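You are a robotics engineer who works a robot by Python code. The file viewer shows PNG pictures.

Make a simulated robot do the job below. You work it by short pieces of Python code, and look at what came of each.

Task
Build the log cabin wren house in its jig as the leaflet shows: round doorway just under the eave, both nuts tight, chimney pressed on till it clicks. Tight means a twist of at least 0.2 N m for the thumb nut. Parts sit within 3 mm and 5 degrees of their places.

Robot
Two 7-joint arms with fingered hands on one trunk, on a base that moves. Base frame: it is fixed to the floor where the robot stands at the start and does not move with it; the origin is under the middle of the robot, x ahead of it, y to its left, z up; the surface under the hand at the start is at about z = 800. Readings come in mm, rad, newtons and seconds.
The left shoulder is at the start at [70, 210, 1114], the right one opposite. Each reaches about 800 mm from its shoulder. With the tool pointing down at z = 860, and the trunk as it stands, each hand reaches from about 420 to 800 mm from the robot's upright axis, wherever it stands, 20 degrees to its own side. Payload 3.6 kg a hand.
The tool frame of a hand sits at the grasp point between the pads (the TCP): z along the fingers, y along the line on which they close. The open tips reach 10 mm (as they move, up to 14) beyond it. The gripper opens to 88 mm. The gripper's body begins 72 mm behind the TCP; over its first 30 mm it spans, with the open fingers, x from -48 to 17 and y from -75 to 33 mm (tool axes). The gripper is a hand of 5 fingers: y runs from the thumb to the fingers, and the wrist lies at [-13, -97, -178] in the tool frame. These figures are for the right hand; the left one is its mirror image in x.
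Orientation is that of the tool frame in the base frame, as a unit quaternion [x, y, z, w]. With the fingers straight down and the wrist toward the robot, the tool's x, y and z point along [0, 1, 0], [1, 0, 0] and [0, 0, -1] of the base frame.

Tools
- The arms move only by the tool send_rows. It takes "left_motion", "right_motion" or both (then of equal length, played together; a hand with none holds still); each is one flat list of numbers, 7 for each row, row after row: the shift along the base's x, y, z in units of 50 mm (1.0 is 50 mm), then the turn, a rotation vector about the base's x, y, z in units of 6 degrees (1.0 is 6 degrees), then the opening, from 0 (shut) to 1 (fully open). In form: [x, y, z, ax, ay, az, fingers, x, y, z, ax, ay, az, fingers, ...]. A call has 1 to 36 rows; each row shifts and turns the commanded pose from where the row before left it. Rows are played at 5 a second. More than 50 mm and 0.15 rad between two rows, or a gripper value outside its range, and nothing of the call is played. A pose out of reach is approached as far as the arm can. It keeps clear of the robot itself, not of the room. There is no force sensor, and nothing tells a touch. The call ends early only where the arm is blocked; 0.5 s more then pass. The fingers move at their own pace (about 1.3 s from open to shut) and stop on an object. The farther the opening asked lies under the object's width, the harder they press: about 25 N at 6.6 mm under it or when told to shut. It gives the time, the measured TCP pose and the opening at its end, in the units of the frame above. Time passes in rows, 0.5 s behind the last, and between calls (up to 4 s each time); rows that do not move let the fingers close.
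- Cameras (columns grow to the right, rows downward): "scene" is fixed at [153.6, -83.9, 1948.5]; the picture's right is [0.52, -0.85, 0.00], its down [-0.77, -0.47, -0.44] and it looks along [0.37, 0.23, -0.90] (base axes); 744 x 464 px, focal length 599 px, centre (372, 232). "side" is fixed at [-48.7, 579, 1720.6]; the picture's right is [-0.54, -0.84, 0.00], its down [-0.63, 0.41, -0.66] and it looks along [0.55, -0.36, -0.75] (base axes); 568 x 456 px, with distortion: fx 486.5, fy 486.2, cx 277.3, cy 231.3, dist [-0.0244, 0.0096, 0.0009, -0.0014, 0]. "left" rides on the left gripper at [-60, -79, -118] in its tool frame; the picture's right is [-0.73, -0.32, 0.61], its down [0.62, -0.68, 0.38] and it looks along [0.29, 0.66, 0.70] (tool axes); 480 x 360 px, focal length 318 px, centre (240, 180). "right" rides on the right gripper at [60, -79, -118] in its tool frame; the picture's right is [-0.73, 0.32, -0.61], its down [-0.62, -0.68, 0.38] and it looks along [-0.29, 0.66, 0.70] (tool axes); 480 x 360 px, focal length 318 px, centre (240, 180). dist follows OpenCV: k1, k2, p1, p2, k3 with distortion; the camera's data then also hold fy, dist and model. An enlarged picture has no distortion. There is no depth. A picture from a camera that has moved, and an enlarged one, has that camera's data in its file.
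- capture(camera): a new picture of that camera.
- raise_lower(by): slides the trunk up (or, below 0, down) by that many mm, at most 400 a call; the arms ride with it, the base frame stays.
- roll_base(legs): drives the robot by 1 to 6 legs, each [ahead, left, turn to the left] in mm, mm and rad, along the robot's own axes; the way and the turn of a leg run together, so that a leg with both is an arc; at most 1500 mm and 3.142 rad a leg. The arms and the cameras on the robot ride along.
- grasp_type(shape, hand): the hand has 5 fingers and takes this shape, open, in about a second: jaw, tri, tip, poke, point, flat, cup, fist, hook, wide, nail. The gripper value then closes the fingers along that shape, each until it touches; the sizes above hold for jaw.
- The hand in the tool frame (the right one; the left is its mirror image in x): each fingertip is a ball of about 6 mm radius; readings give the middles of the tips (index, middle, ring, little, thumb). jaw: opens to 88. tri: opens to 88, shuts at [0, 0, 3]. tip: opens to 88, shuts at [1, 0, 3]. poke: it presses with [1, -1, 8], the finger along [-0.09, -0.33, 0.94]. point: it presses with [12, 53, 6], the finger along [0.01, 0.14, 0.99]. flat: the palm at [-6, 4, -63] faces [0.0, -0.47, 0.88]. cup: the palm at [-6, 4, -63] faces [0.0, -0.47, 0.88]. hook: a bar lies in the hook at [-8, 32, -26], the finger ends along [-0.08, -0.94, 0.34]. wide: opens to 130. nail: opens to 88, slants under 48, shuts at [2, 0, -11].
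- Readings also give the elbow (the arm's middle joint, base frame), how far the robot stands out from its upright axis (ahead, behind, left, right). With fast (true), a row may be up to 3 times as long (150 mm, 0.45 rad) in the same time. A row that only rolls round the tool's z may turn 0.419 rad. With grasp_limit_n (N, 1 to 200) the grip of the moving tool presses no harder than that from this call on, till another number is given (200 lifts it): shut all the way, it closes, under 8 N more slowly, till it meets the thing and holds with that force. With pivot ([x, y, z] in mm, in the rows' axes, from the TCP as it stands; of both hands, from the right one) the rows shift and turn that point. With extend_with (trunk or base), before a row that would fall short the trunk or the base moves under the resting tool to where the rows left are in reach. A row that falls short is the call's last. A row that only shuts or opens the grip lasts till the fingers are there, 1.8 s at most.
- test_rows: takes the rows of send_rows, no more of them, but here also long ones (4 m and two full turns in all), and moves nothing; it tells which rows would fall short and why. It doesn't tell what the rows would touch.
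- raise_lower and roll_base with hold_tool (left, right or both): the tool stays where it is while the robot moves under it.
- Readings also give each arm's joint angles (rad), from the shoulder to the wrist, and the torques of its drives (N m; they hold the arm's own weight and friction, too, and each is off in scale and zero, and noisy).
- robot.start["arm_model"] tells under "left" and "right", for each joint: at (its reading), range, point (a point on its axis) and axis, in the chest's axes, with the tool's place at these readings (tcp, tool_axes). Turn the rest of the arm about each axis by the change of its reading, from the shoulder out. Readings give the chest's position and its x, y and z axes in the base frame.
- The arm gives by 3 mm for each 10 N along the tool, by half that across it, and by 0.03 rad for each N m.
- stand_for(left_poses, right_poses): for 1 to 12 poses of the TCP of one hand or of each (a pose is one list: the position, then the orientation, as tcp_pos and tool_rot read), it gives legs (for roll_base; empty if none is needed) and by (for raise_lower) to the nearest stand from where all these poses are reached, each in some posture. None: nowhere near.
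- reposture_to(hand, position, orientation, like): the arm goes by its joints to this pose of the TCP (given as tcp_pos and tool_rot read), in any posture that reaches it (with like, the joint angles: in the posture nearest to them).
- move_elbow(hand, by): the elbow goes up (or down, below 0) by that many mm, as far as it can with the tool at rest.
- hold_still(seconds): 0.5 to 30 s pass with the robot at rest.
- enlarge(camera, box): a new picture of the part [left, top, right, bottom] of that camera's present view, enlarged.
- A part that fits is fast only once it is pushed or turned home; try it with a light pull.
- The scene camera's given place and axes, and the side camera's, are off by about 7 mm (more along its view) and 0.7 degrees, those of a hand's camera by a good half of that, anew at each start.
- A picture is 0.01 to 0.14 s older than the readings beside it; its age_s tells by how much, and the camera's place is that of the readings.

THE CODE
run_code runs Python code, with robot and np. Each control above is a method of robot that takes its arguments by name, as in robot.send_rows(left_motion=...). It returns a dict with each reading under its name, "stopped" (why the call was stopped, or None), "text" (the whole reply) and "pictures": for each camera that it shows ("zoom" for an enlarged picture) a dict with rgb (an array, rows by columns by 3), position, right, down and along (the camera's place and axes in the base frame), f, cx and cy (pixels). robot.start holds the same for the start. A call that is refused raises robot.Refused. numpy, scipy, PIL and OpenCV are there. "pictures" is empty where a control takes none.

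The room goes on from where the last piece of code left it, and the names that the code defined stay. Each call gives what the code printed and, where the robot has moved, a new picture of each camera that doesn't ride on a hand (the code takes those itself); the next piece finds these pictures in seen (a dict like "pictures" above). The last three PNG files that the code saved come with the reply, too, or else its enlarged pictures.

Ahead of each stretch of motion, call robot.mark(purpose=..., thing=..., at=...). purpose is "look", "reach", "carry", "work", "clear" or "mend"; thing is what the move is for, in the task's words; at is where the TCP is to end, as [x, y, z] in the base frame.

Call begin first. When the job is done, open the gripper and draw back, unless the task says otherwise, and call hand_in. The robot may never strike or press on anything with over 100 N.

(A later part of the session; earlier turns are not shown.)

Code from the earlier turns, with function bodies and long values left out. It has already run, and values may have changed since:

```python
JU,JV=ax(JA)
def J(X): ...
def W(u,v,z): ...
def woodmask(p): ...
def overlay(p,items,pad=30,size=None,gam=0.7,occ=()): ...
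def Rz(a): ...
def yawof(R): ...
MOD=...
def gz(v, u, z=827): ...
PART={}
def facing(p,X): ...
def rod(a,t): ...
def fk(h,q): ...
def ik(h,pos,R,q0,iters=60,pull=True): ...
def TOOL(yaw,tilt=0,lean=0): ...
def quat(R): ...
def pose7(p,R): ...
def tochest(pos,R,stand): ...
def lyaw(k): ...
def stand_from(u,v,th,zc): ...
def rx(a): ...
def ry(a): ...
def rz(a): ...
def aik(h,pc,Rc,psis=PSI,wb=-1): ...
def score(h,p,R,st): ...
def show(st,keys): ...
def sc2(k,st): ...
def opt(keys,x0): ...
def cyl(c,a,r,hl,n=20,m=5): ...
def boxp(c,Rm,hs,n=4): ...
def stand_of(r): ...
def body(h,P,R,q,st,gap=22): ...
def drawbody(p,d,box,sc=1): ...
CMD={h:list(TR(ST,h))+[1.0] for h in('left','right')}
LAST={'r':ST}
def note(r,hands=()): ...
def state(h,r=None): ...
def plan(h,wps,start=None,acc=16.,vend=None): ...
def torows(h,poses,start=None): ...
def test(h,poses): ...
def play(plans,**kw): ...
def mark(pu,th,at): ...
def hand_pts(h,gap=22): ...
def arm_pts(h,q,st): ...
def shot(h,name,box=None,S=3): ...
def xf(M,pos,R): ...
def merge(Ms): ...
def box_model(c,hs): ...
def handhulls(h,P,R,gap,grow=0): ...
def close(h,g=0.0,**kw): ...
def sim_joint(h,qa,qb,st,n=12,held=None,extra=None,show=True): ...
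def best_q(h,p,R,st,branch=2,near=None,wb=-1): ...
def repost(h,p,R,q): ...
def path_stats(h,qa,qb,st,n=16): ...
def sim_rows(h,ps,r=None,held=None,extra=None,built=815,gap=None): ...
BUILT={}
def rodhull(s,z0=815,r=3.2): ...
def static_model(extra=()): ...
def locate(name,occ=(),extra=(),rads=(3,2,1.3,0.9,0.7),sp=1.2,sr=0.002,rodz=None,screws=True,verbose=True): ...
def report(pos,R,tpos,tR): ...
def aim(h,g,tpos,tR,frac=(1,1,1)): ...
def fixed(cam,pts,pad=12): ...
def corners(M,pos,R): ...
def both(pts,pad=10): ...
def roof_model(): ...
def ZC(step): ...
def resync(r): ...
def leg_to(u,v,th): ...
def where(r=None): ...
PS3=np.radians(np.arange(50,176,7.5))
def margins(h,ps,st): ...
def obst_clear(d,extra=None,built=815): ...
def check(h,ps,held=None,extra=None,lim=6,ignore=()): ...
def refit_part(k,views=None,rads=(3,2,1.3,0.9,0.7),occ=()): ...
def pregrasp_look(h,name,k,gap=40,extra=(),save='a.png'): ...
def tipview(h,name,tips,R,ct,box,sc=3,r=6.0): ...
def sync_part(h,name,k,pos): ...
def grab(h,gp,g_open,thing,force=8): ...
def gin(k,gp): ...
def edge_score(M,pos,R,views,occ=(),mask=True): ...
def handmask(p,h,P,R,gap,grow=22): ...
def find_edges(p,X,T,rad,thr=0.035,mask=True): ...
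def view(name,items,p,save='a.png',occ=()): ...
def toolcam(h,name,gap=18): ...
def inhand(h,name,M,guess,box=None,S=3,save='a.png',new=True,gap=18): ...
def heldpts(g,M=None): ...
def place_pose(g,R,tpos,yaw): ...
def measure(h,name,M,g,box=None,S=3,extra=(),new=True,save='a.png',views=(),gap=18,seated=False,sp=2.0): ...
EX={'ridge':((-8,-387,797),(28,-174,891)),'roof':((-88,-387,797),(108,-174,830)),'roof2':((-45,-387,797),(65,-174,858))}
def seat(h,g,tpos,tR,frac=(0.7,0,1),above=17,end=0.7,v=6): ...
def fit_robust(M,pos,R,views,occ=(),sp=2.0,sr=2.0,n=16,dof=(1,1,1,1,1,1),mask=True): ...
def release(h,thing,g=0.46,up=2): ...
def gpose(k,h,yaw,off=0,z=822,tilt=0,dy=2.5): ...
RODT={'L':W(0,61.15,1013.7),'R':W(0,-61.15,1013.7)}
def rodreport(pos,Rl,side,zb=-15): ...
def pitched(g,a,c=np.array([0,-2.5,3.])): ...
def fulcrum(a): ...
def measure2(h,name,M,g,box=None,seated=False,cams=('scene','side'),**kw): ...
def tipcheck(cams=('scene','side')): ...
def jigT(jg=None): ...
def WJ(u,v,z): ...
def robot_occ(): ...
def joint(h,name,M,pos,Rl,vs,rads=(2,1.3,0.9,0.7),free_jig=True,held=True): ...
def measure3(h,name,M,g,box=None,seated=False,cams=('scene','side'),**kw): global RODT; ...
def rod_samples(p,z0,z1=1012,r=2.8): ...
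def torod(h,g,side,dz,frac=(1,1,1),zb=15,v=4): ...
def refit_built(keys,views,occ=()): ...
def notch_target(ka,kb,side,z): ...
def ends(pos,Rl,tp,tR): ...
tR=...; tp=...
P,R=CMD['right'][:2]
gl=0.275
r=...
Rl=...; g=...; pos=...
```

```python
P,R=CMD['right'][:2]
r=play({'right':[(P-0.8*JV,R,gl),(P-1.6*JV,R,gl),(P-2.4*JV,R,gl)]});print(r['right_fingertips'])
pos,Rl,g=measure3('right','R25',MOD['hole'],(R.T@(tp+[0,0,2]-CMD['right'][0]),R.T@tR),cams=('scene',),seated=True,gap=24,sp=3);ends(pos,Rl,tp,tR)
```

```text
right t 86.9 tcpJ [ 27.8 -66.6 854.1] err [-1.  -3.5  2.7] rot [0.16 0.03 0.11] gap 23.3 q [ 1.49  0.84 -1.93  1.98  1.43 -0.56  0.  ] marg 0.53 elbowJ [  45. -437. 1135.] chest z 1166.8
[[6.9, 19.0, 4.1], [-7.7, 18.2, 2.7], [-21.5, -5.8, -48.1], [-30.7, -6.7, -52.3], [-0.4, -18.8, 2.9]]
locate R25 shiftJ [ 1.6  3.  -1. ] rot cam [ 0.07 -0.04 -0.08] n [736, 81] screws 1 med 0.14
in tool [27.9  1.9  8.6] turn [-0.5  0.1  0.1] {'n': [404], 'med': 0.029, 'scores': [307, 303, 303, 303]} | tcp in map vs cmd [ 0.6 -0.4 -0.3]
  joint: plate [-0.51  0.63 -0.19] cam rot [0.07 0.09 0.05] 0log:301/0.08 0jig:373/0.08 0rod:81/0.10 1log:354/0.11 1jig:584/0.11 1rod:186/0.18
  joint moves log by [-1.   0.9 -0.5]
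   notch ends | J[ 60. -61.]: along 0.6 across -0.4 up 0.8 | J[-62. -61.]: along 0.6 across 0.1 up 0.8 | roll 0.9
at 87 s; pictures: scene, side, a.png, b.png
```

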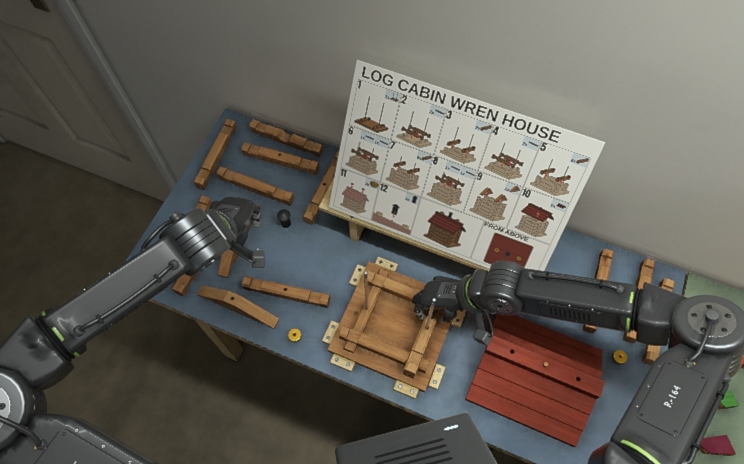

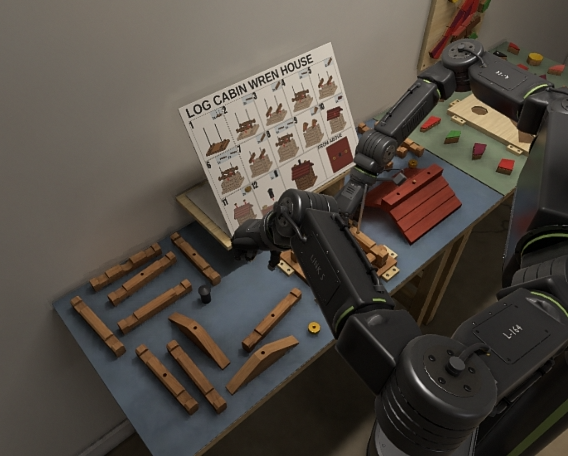

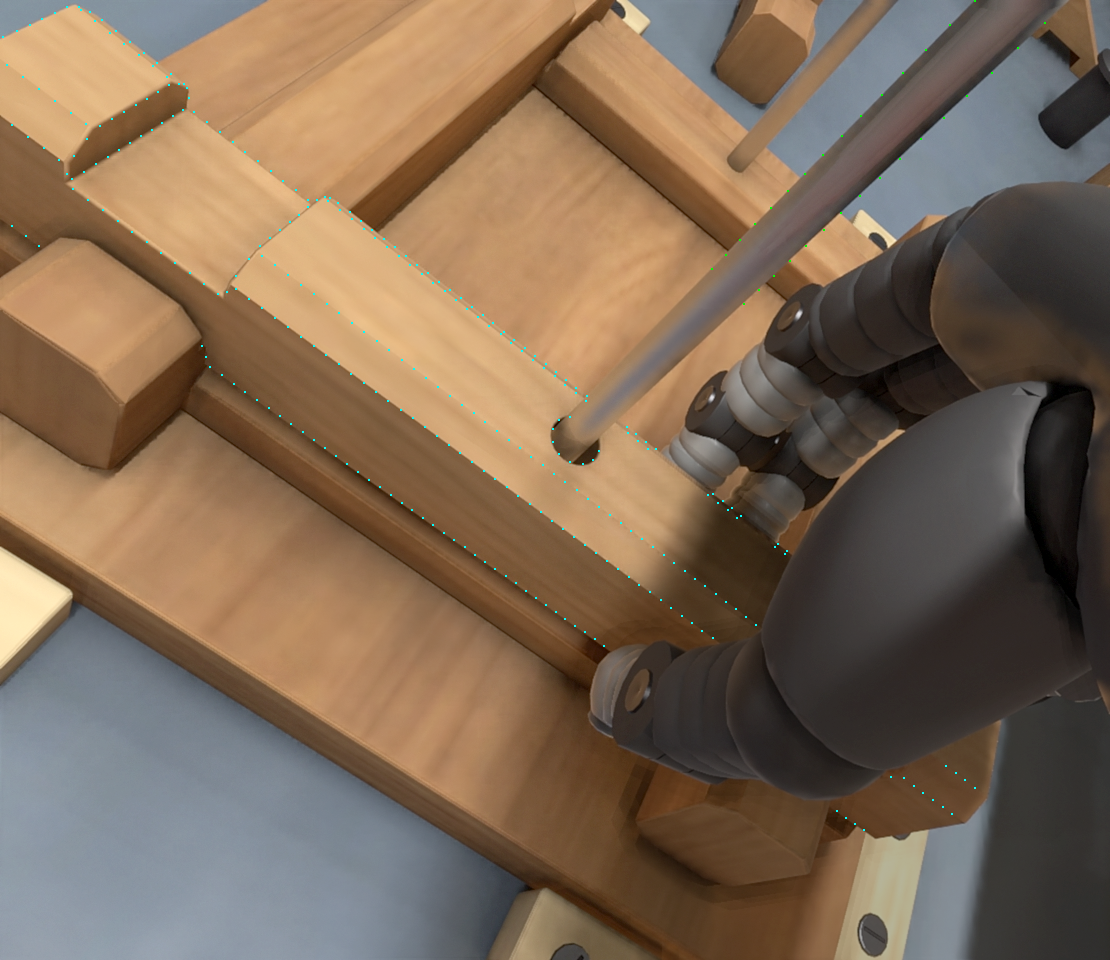

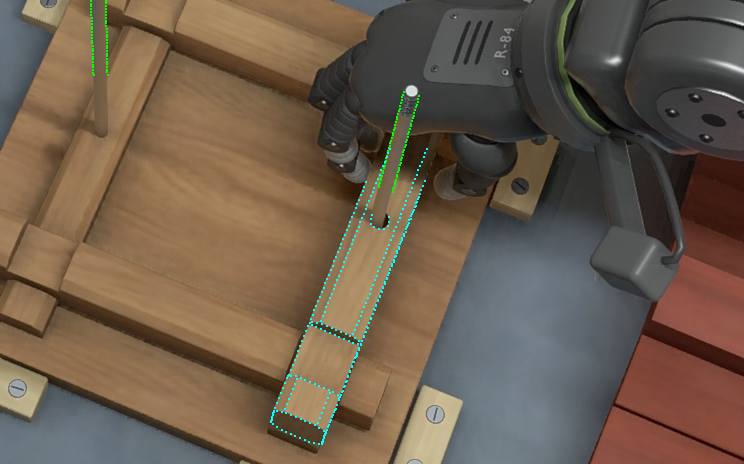

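```python
def ZC(step): return 829.4+15*(step-2)
def built(k,m,pos,Rl,z):
    Rj,tj=jigT();a=Rj.T@(pos-tj);a[2]=z;BUILT[k]=(MOD[m],a,Rz(yawof(Rj.T@Rl)))
built('N','hole',pos,Rl,ZC(3))
st=stand_of(LAST['r'])
def evalpose(h,p,R,gap=36,built_=830):
    ss=[s for s in aik(h,*tochest(p,R,st),psis=PS3) if s[2][1]<1.57]
    b=max(ss,key=lambda s:s[0]);c=obst_clear(body(h,p,R,b[2],st,gap),built=built_)
    return round(b[0],2),round(np.degrees(b[1])),c['rodL'],c['rodR'],c['shelf']
for v in(5,13,20):
  for tilt in(-3,0,3,6):
    print(v,tilt,evalpose('right',W(63,v,ZC(4)+7),TOOL(0,tilt)),evalpose('right',W(63,v,960),TOOL(0,tilt))[:4])
```

```text
5 -3 (np.float64(0.23), 132, (-3, 'cam'), (6, 'blk'), (26, 'fing')) (np.float64(0.25), 140, (43, 'palm'), (38, 'flange'))
5 0 (np.float64(0.23), 132, (0, 'cam'), (6, 'blk'), (28, 'fing')) (np.float64(0.25), 140, (39, 'palm'), (36, 'flange'))
5 3 (np.float64(0.19), 132, (4, 'cam'), (6, 'blk'), (30, 'fing')) (np.float64(0.25), 140, (36, 'palm'), (35, 'palm'))
5 6 (np.float64(0.14), 140, (8, 'cam'), (7, 'blk'), (32, 'fing')) (np.float64(0.2), 140, (36, 'palm'), (31, 'palm'))
13 -3 (np.float64(0.24), 132, (1, 'cam'), (12, 'blk'), (26, 'fing')) (np.float64(0.26), 140, (42, 'thumb'), (43, 'palm'))
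13 0 (np.float64(0.24), 132, (4, 'cam'), (12, 'blk'), (28, 'fing')) (np.float64(0.26), 140, (39, 'palm'), (39, 'palm'))
13 3 (np.float64(0.19), 132, (7, 'cam'), (11, 'blk'), (30, 'fing')) (np.float64(0.25), 140, (35, 'palm'), (35, 'palm'))
13 6 (np.float64(0.15), 140, (11, 'cam'), (12, 'blk'), (32, 'fing')) (np.float64(0.2), 140, (31, 'palm'), (31, 'palm'))
20 -3 (np.float64(0.25), 132, (-1, 'brk'), (17, 'blk'), (26, 'fing')) (np.float64(0.26), 140, (36, 'thumb'), (43, 'palm'))
20 0 (np.float64(0.24), 132, (6, 'brk'), (17, 'blk'), (28, 'fing')) (np.float64(0.27), 140, (35, 'thumb'), (39, 'palm'))
20 3 (np.float64(0.19), 132, (7, 'blk'), (17, 'blk'), (30, 'fing')) (np.float64(0.25), 140, (33, 'thumb'), (35, 'palm'))
20 6 (np.float64(0.16), 140, (13, 'blk'), (17, 'blk'), (32, 'fing')) (np.float64(0.2), 140, (31, 'palm'), (33, 'palm'))
at 87 s; pictures: none, as the robot has not moved
```

```python
P,R=CMD['right'][:2]
mark('clear','right side log, first course',P+[0,0,60])
gK=gpose('K','right',lyaw('K')+90,-17,z=816,tilt=5)
ps=[(P+2*JV,R,0.42)]+plan('right',[dict(p=P+2*JV+3*JU+[0,0,55],b=20,v=25),dict(p=W(60,-190,935),b=60),dict(p=gK[0]+[0,0,110]-15*JU,R=gK[1],g=0.45,b=50),dict(p=gK[0]+[0,0,35],v=30)],start=(P+2*JV,R,0.42))
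EXH={'house':((-88,-88,797),(88,88,ZC(3)+15))}
if check('right',ps[3:],extra={**EX,**EXH},lim=7):
    r=play({'right':ps})
```

```text
12 rows; every row is in reach ; near {'shelf': (17, 'fing'), 'leaf': (10, 'ring'), 'rodR': (16, 'palm'), 'ridge': (31, 'thumb'), 'house': (36, 'fing')} margin 0.37
right t 90.7 tcpJ [ 205.3 -351.8  852.2] err [ 1.  -3.7  1.2] rot [-0.04  0.22  0.21] gap 38.0 q [ 1.33  1.31 -1.75  1.34  2.43 -0.99 -1.56] marg 0.43 elbowJ [ -31. -556. 1141.] chest z 1169.0
at 91 s; pictures: scene, side
```

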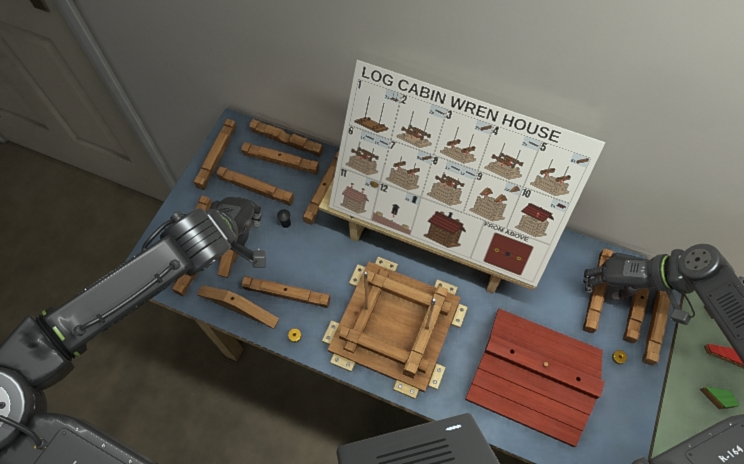

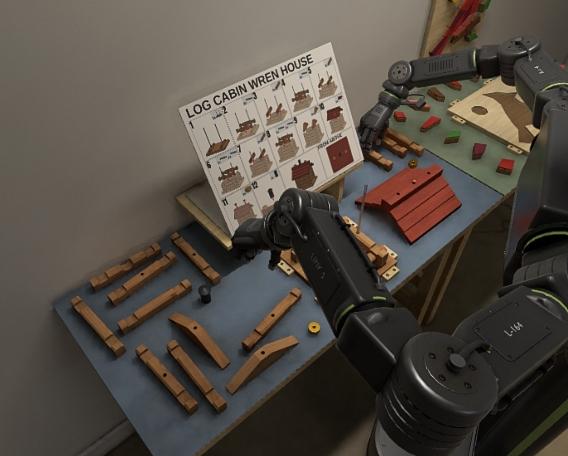

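```python
def partbox(k,grow=0):
    P=J(corners(MOD[PART[k]['m']],PART[k]['pos'],PART[k]['R']));return (P.min(0)-grow,P.max(0)+grow)
gI=gpose('I','left',lyaw('I')+90,31,z=818)
ps=plan('left',[dict(p=gI[0]+[0,0,110],R=gI[1],g=0.45,b=40),dict(p=gI[0]+[0,0,35],v=30)])
if check('left',ps,extra={'G2':partbox('G2')}):
    mark('reach','left side log, first course',gI[0])
    r=play({'left':ps})
    pos,Rl=pregrasp_look('left','L10','I')
```

```text
8 rows; every row is in reach ; near {'G2': (16, 'thumb')} margin 0.42
left t 92.9 tcpJ [-29.1 257.1 852.4] err [-1.3 -0.4 -0.6] rot [ 0.   -0.16  0.2 ] gap 38.8 q [ 1.66  1.03 -2.15  1.93  0.78 -0.65  1.09] marg 0.42 elbowJ [-368.  344. 1172.] chest z 1169.4
I seen off map by [-1.2  0.3 -0.5] yaw -0.03 {'n': [336], 'med': 0.033} cam in tool [ -58.4  -79.  -118.9]
at 93 s; pictures: scene, side, a.png
```

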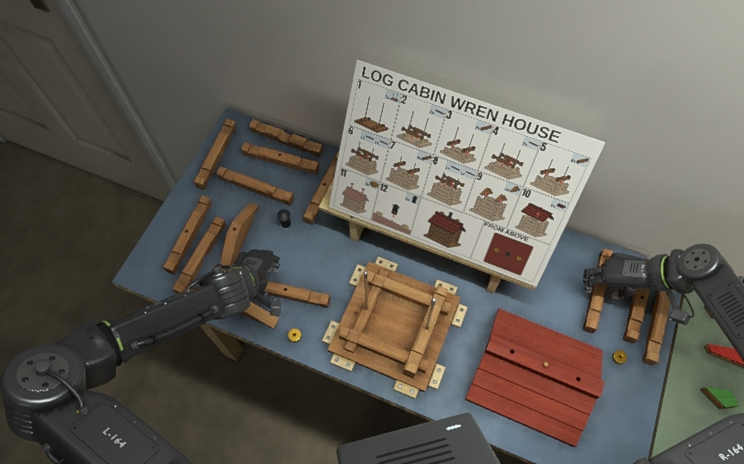

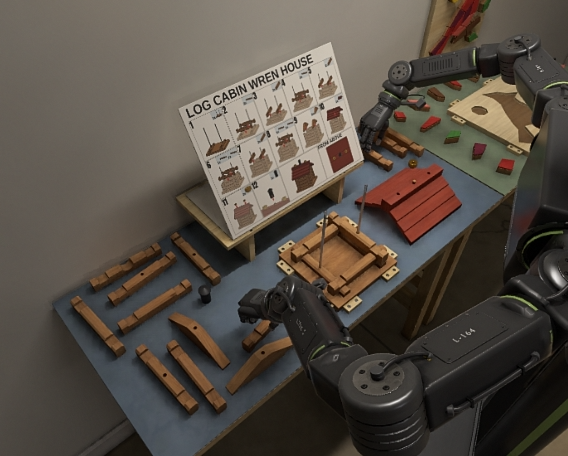

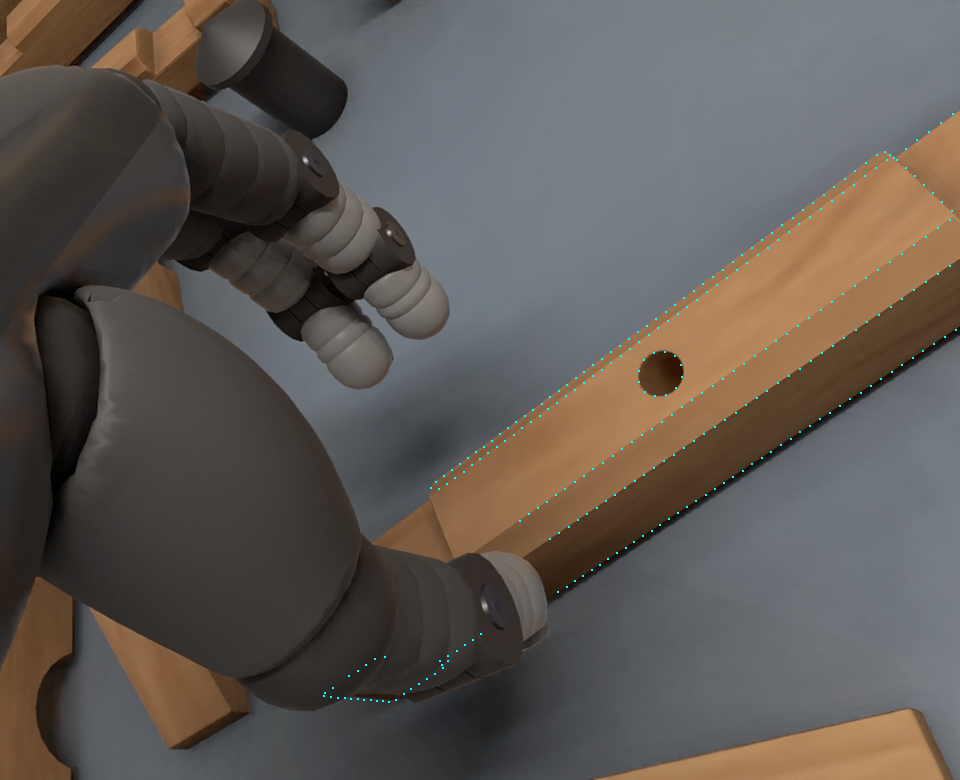

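```python
def grab(h,gp,g_open,thing,force=8,g=0.0):
    ps=plan(h,[dict(p=gp[0]+[0,0,22],R=gp[1],g=g_open,b=8,v=14),dict(p=gp[0],v=14)],acc=10)
    mark('reach',thing,gp[0])
    r=play({h:ps+[(gp[0],gp[1],g)]},grasp_limit_n=force);print(r[h+'_fingertips']);return r
sync_part('left','L10','I',pos)
r=grab('left',gI,0.45,'left side log, first course',force=16,g=0.195)
g=inhand('left','L11',MOD['hole'],gin('I',gI),box=[110,40,480,360])
```

```text
tcp in map vs cmd [-2.  -0.2  0.3]
left t 95.6 tcpJ [-27.8 257.3 817.4] err [ 0.1 -0.1 -0.6] rot [ 0.   -0.16  0.2 ] gap 20.4 q [ 1.55  1.   -2.12  1.86  0.67 -0.61  1.16] marg 0.44 elbowJ [-360.  342. 1153.] chest z 1169.4
[[-7.7, 15.7, 3.9], [7.7, 15.2, 2.5], [20.7, -6.1, -50.3], [30.4, -5.2, -56.0], [-0.1, -14.0, 2.5]]
in tool [-30.8   2.3   5. ] turn vs guess (tool axes) [ 1.1  0.7 -1.1] {'n': [380], 'med': 0.026, 'scores': [288, 288, 288, 288]}
at 96 s; pictures: scene, side, a.png
```

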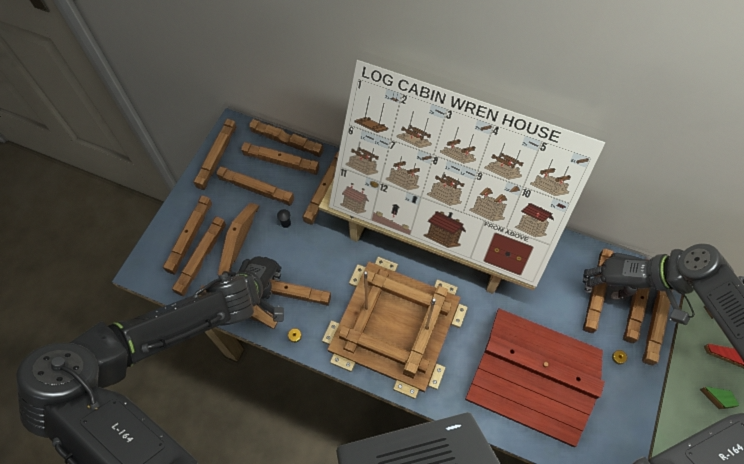

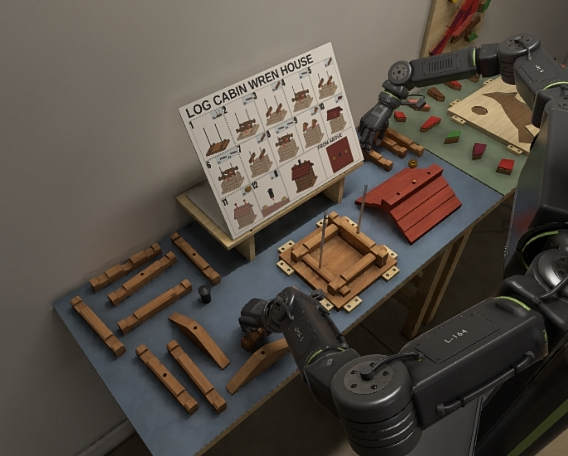

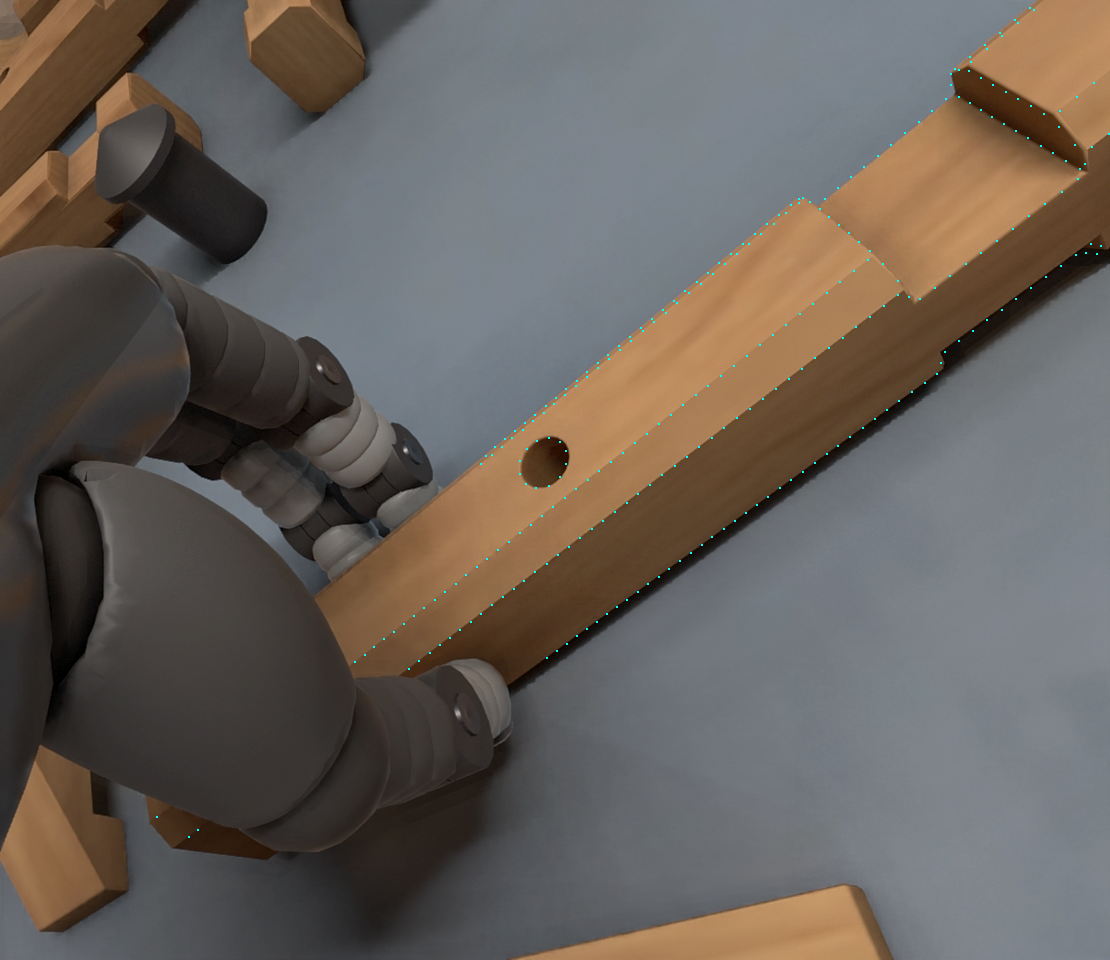

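```python
pp,Rp=place_pose(g,TOOL(-90),RODT['L']+[0,0,15+22],0)
P=CMD['left'][0]
ps=plan('left',[dict(p=P+[0,0,70],b=35),dict(p=W(10,215,1000),R=TOOL(-45),b=60),dict(p=pp+35*JV+[0,0,16],R=Rp,b=25),dict(p=pp+[0,0,12],b=6),dict(p=pp)])
if check('left',ps,held=heldpts(g),extra={'G2':partbox('G2')},lim=10):
    mark('carry','left side log, first course',pp+[0,0,ZC(3)-1051])
    r=play({'left':ps});print(r['left_fingertips'])
    pos,Rl,g=measure3('left','L12',MOD['hole'],g);rodreport(pos,Rl,'L')
```

```text
18 rows; every row is in reach ; near {'G2': (16, 'thumb'), 'rodL_log': (22, 'log')} margin 0.09
left t 99.9 tcpJ [  31.5   62.3 1056.2] err [ 1.  -1.2  0.5] rot [-0.23  0.02 -0.06] gap 18.8 q [ 1.8   0.51 -1.7   1.44  2.36 -1.3  -1.18] marg 0.11 elbowJ [-227.  267. 1231.] chest z 1168.7
[[-7.9, 15.7, 3.4], [6.7, 14.7, 3.4], [20.8, -4.1, -54.6], [31.0, -4.8, -58.8], [0.2, -15.9, 2.8]]
locate L12 shiftJ [-2.4  2.6  1.7] rot cam [-0.12 -0.03 -0.08] n [985, 167] screws 2 med 0.13
in tool [-30.6   0.3   9.6] turn [0.1 5.9 1.6] {'n': [374], 'med': 0.029, 'scores': [283, 283, 282, 282]} | tcp in map vs cmd [-0.2  2.2  2.4]
  joint: plate [-0.6   0.58 -0.1 ] cam rot [-0.1   0.01  0.01] 0log:285/0.07 0jig:481/0.09 0rod:167/0.13 1log:350/0.11 1jig:467/0.11 1rod:159/0.14 2log:114/0.17 2rod:66/0.09
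  joint moves log by [-0.6  0.  -0.9]
hole mouth off rod tip [ 1.4  4.9 19. ] hole axis lean u,v (deg) [-6.2 -1.3] yaw -2.0
at 100 s; pictures: scene, side, a.png, b.png
```

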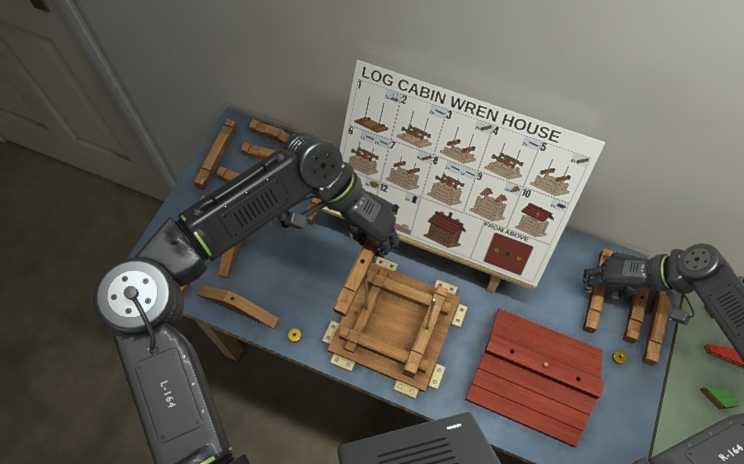

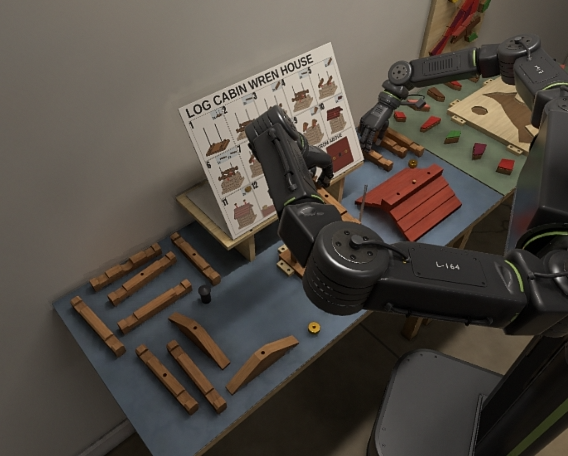

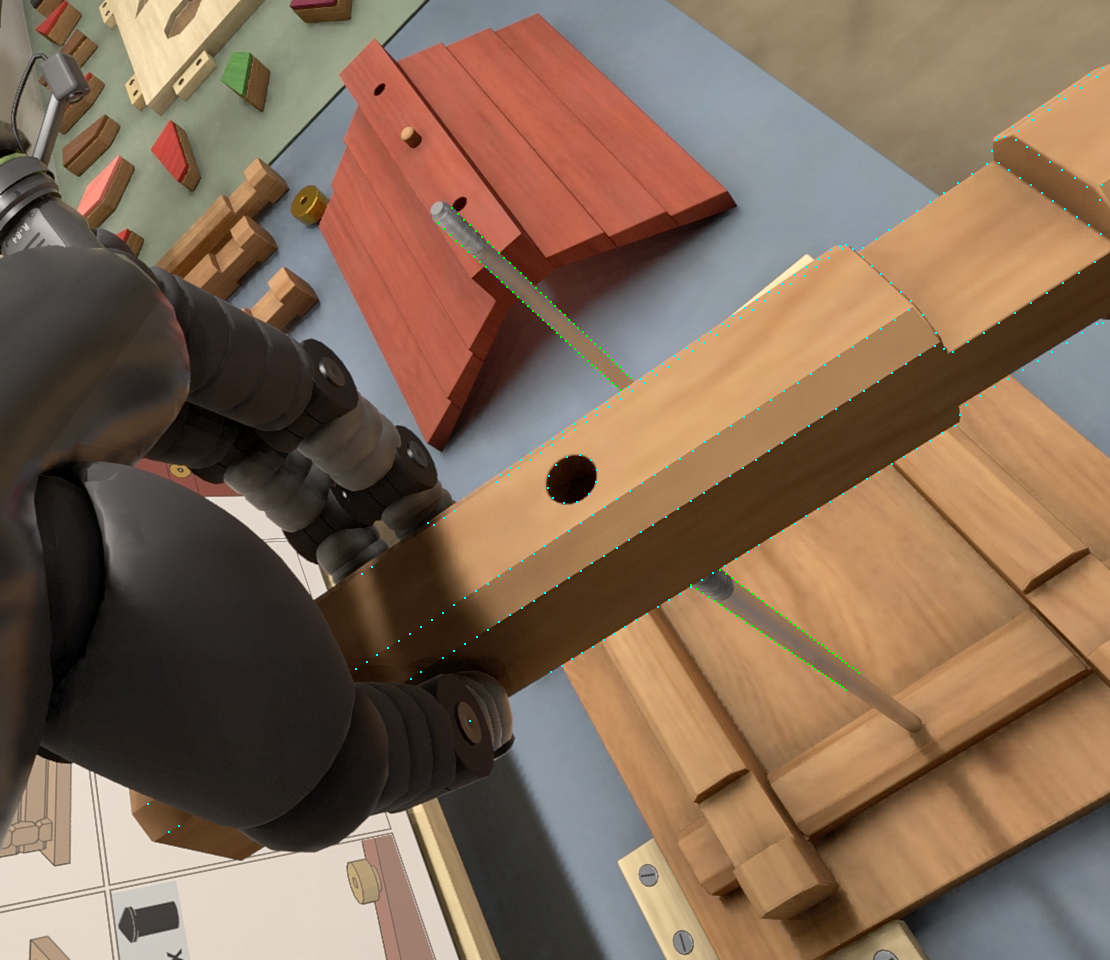

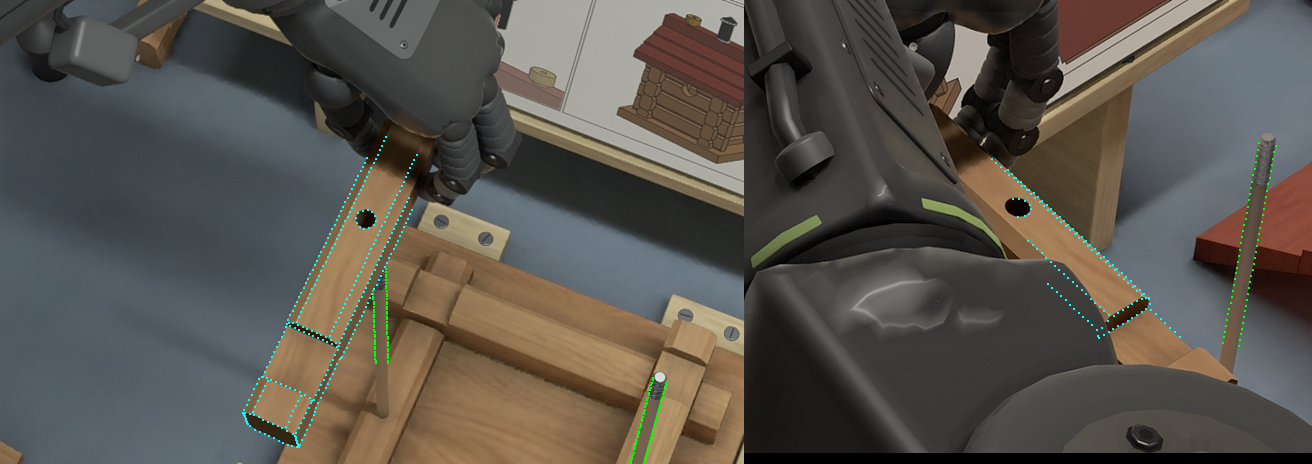

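```python
p,R=torod('left',g,'L',4,frac=(1,0.9,1))
ps=plan('left',[dict(p=p+[0,0,11],R=R,v=12),dict(p=p,v=6)],acc=8)
if check('left',ps):
    r=play({'left':ps});print(r['left_fingertips'])
    pos,Rl,g=measure3('left','L13',MOD['hole'],g);rodreport(pos,Rl,'L')
```

```text
7 rows; every row is in reach ; near {'rodL': (30, 'fing')} margin 0.09
left t 101.9 tcpJ [  33.6   59.2 1037.5] err [ 2.9 -3.6 -2.6] rot [-0.02  0.03 -0.11] gap 17.9 q [ 1.76  0.46 -1.74  1.37  2.41 -1.33 -1.17] marg 0.08 elbowJ [-213.  262. 1218.] chest z 1168.6
[[-6.6, 14.8, 2.7], [7.5, 14.2, 2.6], [20.8, -4.1, -54.6], [30.8, -3.3, -59.2], [0.2, -15.9, 2.8]]
locate L13 shiftJ [-2.2  1.7  1.6] rot cam [-0.04 -0.05 -0.08] n [987, 167] screws 1 med 0.13
in tool [-31.    0.9  12.3] turn [ 0.3  3.9 -1.5] {'n': [390], 'med': 0.03, 'scores': [295, 295, 294, 294]} | tcp in map vs cmd [ 1.1 -0.4  0.2]
  joint: plate [-0.65  0.6  -0.09] cam rot [-0.01 -0.04 -0.01] 0log:292/0.07 0jig:480/0.10 0rod:167/0.13 1log:360/0.09 1jig:477/0.11 1rod:133/0.16 2log:97/0.18 2jig:0/0.00 2rod:60/0.08
  joint moves log by [-0.8  0.3 -0.6]
hole mouth off rod tip [ 0.8 -0.5  1.9] hole axis lean u,v (deg) [-4.2 -0.8] yaw 1.3
at 102 s; pictures: scene, side, a.png, b.png
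```

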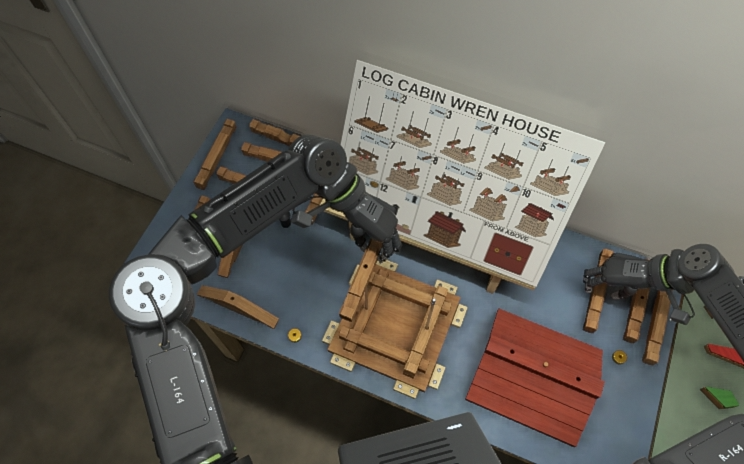

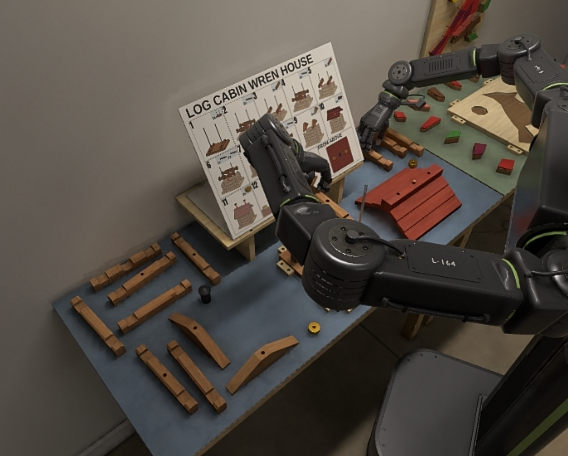

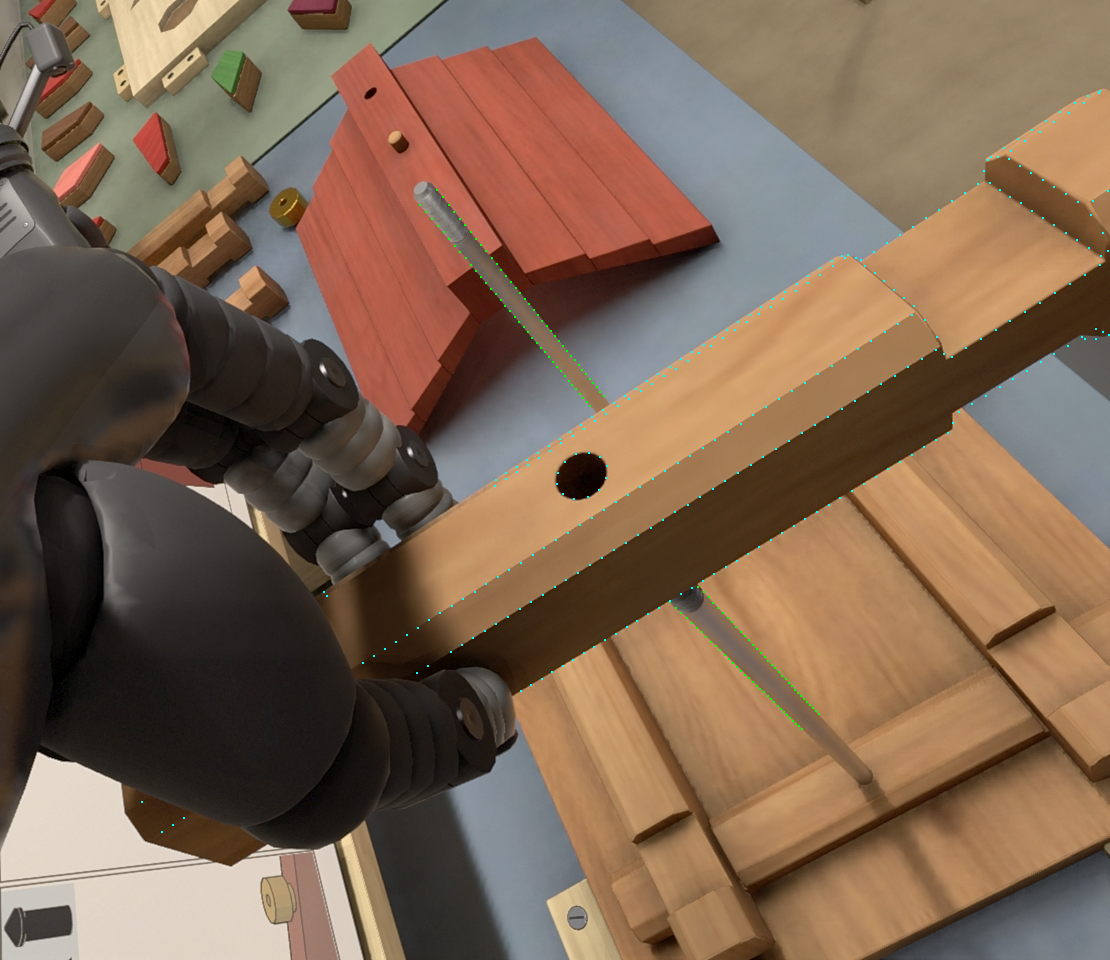

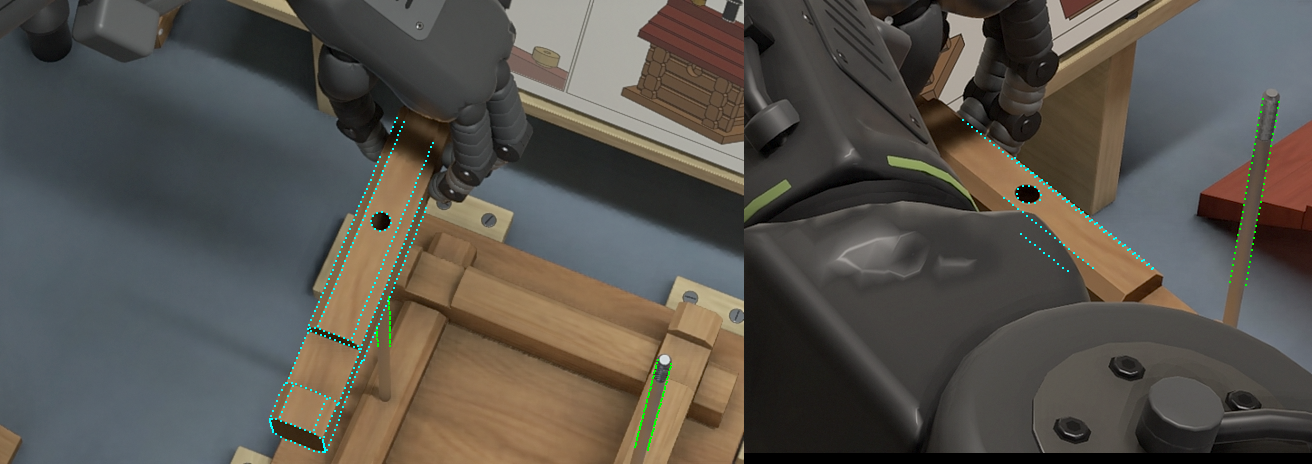

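```python
P,R=CMD['left'][:2];p=P-1.1*JU+0.5*JV-[0,0,7]
r=play({'left':[(P-0.9*JU+0.4*JV-[0,0,1.5],R,CMD['left'][2]),(p+[0,0,2.5],R,CMD['left'][2]),(p,R,CMD['left'][2])]})
pos,Rl,g=measure3('left','L14',MOD['hole'],g);rodreport(pos,Rl,'L')
```

```text
left t 103.2 tcpJ [  33.1   59.8 1030.4] err [ 3.  -3.6 -2.9] rot [-0.02  0.03 -0.11] gap 17.5 q [ 1.75  0.47 -1.74  1.38  2.4  -1.32 -1.18] marg 0.09 elbowJ [-215.  264. 1217.] chest z 1168.6
locate L14 shiftJ [-2.   3.   1.2] rot cam [-0.14 -0.1  -0.09] n [964, 168] screws 1 med 0.13
in tool [-31.    1.   14.5] turn [-0.3  3.3 -0.1] {'n': [393], 'med': 0.028, 'scores': [295, 295, 294, 294]} | tcp in map vs cmd [ 0.8  0.  -1.2]
  joint: plate [-0.66  0.6  -0.1 ] cam rot [-0.12 -0.06 -0.02] 0log:296/0.05 0jig:473/0.09 0rod:168/0.13 1log:364/0.10 1jig:503/0.11 1rod:142/0.17 2log:86/0.17 2jig:0/0.00 2rod:67/0.09
  joint moves log by [-0.7  0.2 -0.7]
hole mouth off rod tip [ 0.7  0.5 -8.6] hole axis lean u,v (deg) [-7.2 -0.8] yaw 1.4
at 103 s; pictures: scene, side, a.png, b.png
```

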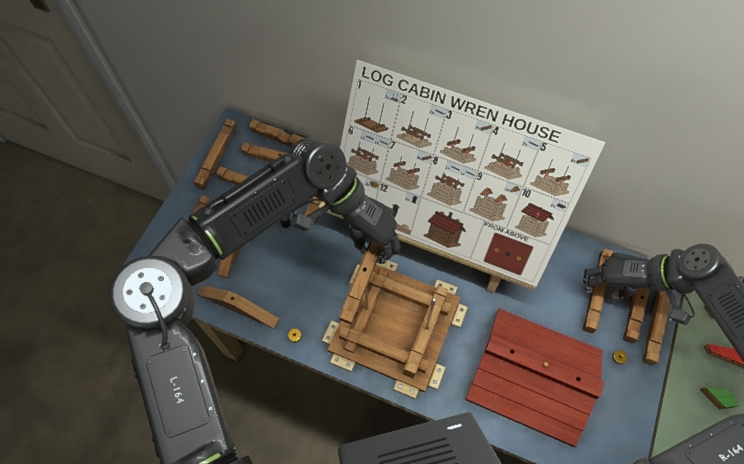

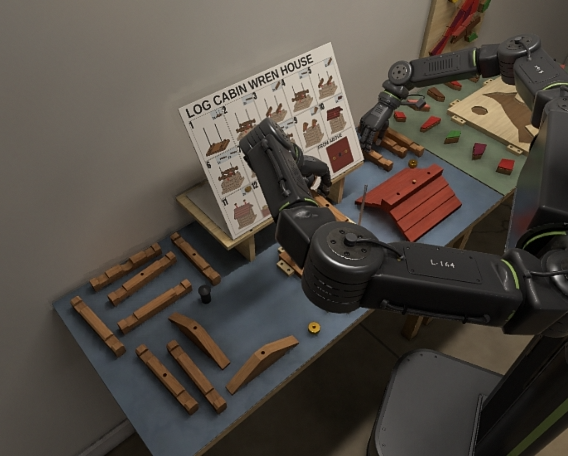

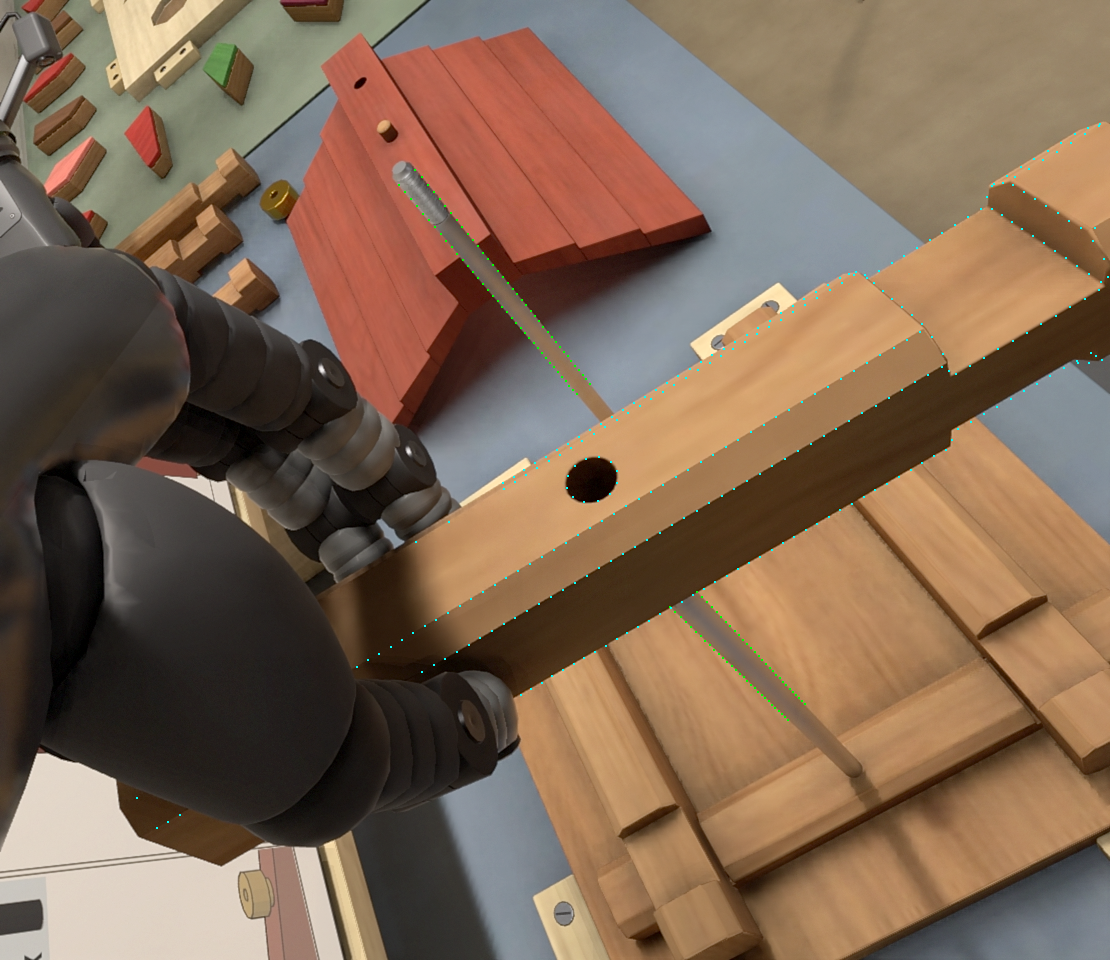

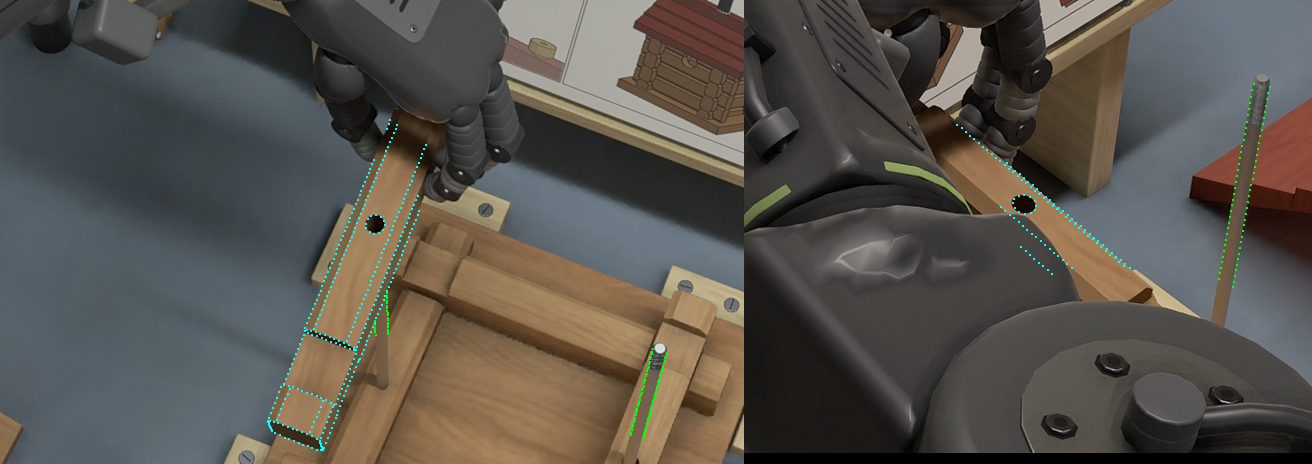

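```python
P,R=CMD['left'][:2];g0=CMD['left'][2]
ps=plan('left',[dict(p=P+1.2*JU-0.3*JV-[0,0,26],v=9),dict(p=P+1.2*JU-0.3*JV-[0,0,60],v=16)],acc=6)
ps=[(p,R_,g0 if p[2]>P[2]-26 else 0.0) for p,R_,_ in ps]
r=play({'left':ps},grasp_limit_n=8)
pos,Rl,g=measure3('left','L15',MOD['hole'],pitched(g,-4,np.array([0,0,3.])),sp=3);rodreport(pos,Rl,'L')
```

```text
left t 105.2 tcpJ [ 32.9  61.4 969.8] err [ 1.4 -2.2 -2.2] rot [-0.02  0.03 -0.11] gap 18.2 q [ 1.66  0.46 -1.77  1.37  2.35 -1.24 -1.24] marg 0.17 elbowJ [-214.  264. 1187.] chest z 1167.3
locate L15 shiftJ [-2.4  2.2  1.5] rot cam [-0.14 -0.02 -0.06] n [1139, 167] screws 1 med 0.13
in tool [-31.3   1.6  11.5] turn [-0.3  0.3 -0.5] {'n': [391], 'med': 0.031, 'scores': [281, 279, 276, 276]} | tcp in map vs cmd [0.5 0.2 1. ]
  joint: plate [-0.66  0.67 -0.1 ] cam rot [-0.13  0.01  0.03] 0log:293/0.05 0jig:574/0.10 0rod:163/0.11 1log:354/0.11 1jig:516/0.10 1rod:130/0.14 2log:57/0.10 2jig:118/0.13 2rod:102/0.12
  joint moves log by [-0.8  0.5 -0.2]
hole mouth off rod tip [  0.5   0.8 -64.2] hole axis lean u,v (deg) [-3.2 -0.8] yaw 1.6
at 105 s; pictures: scene, side, a.png, b.png
```

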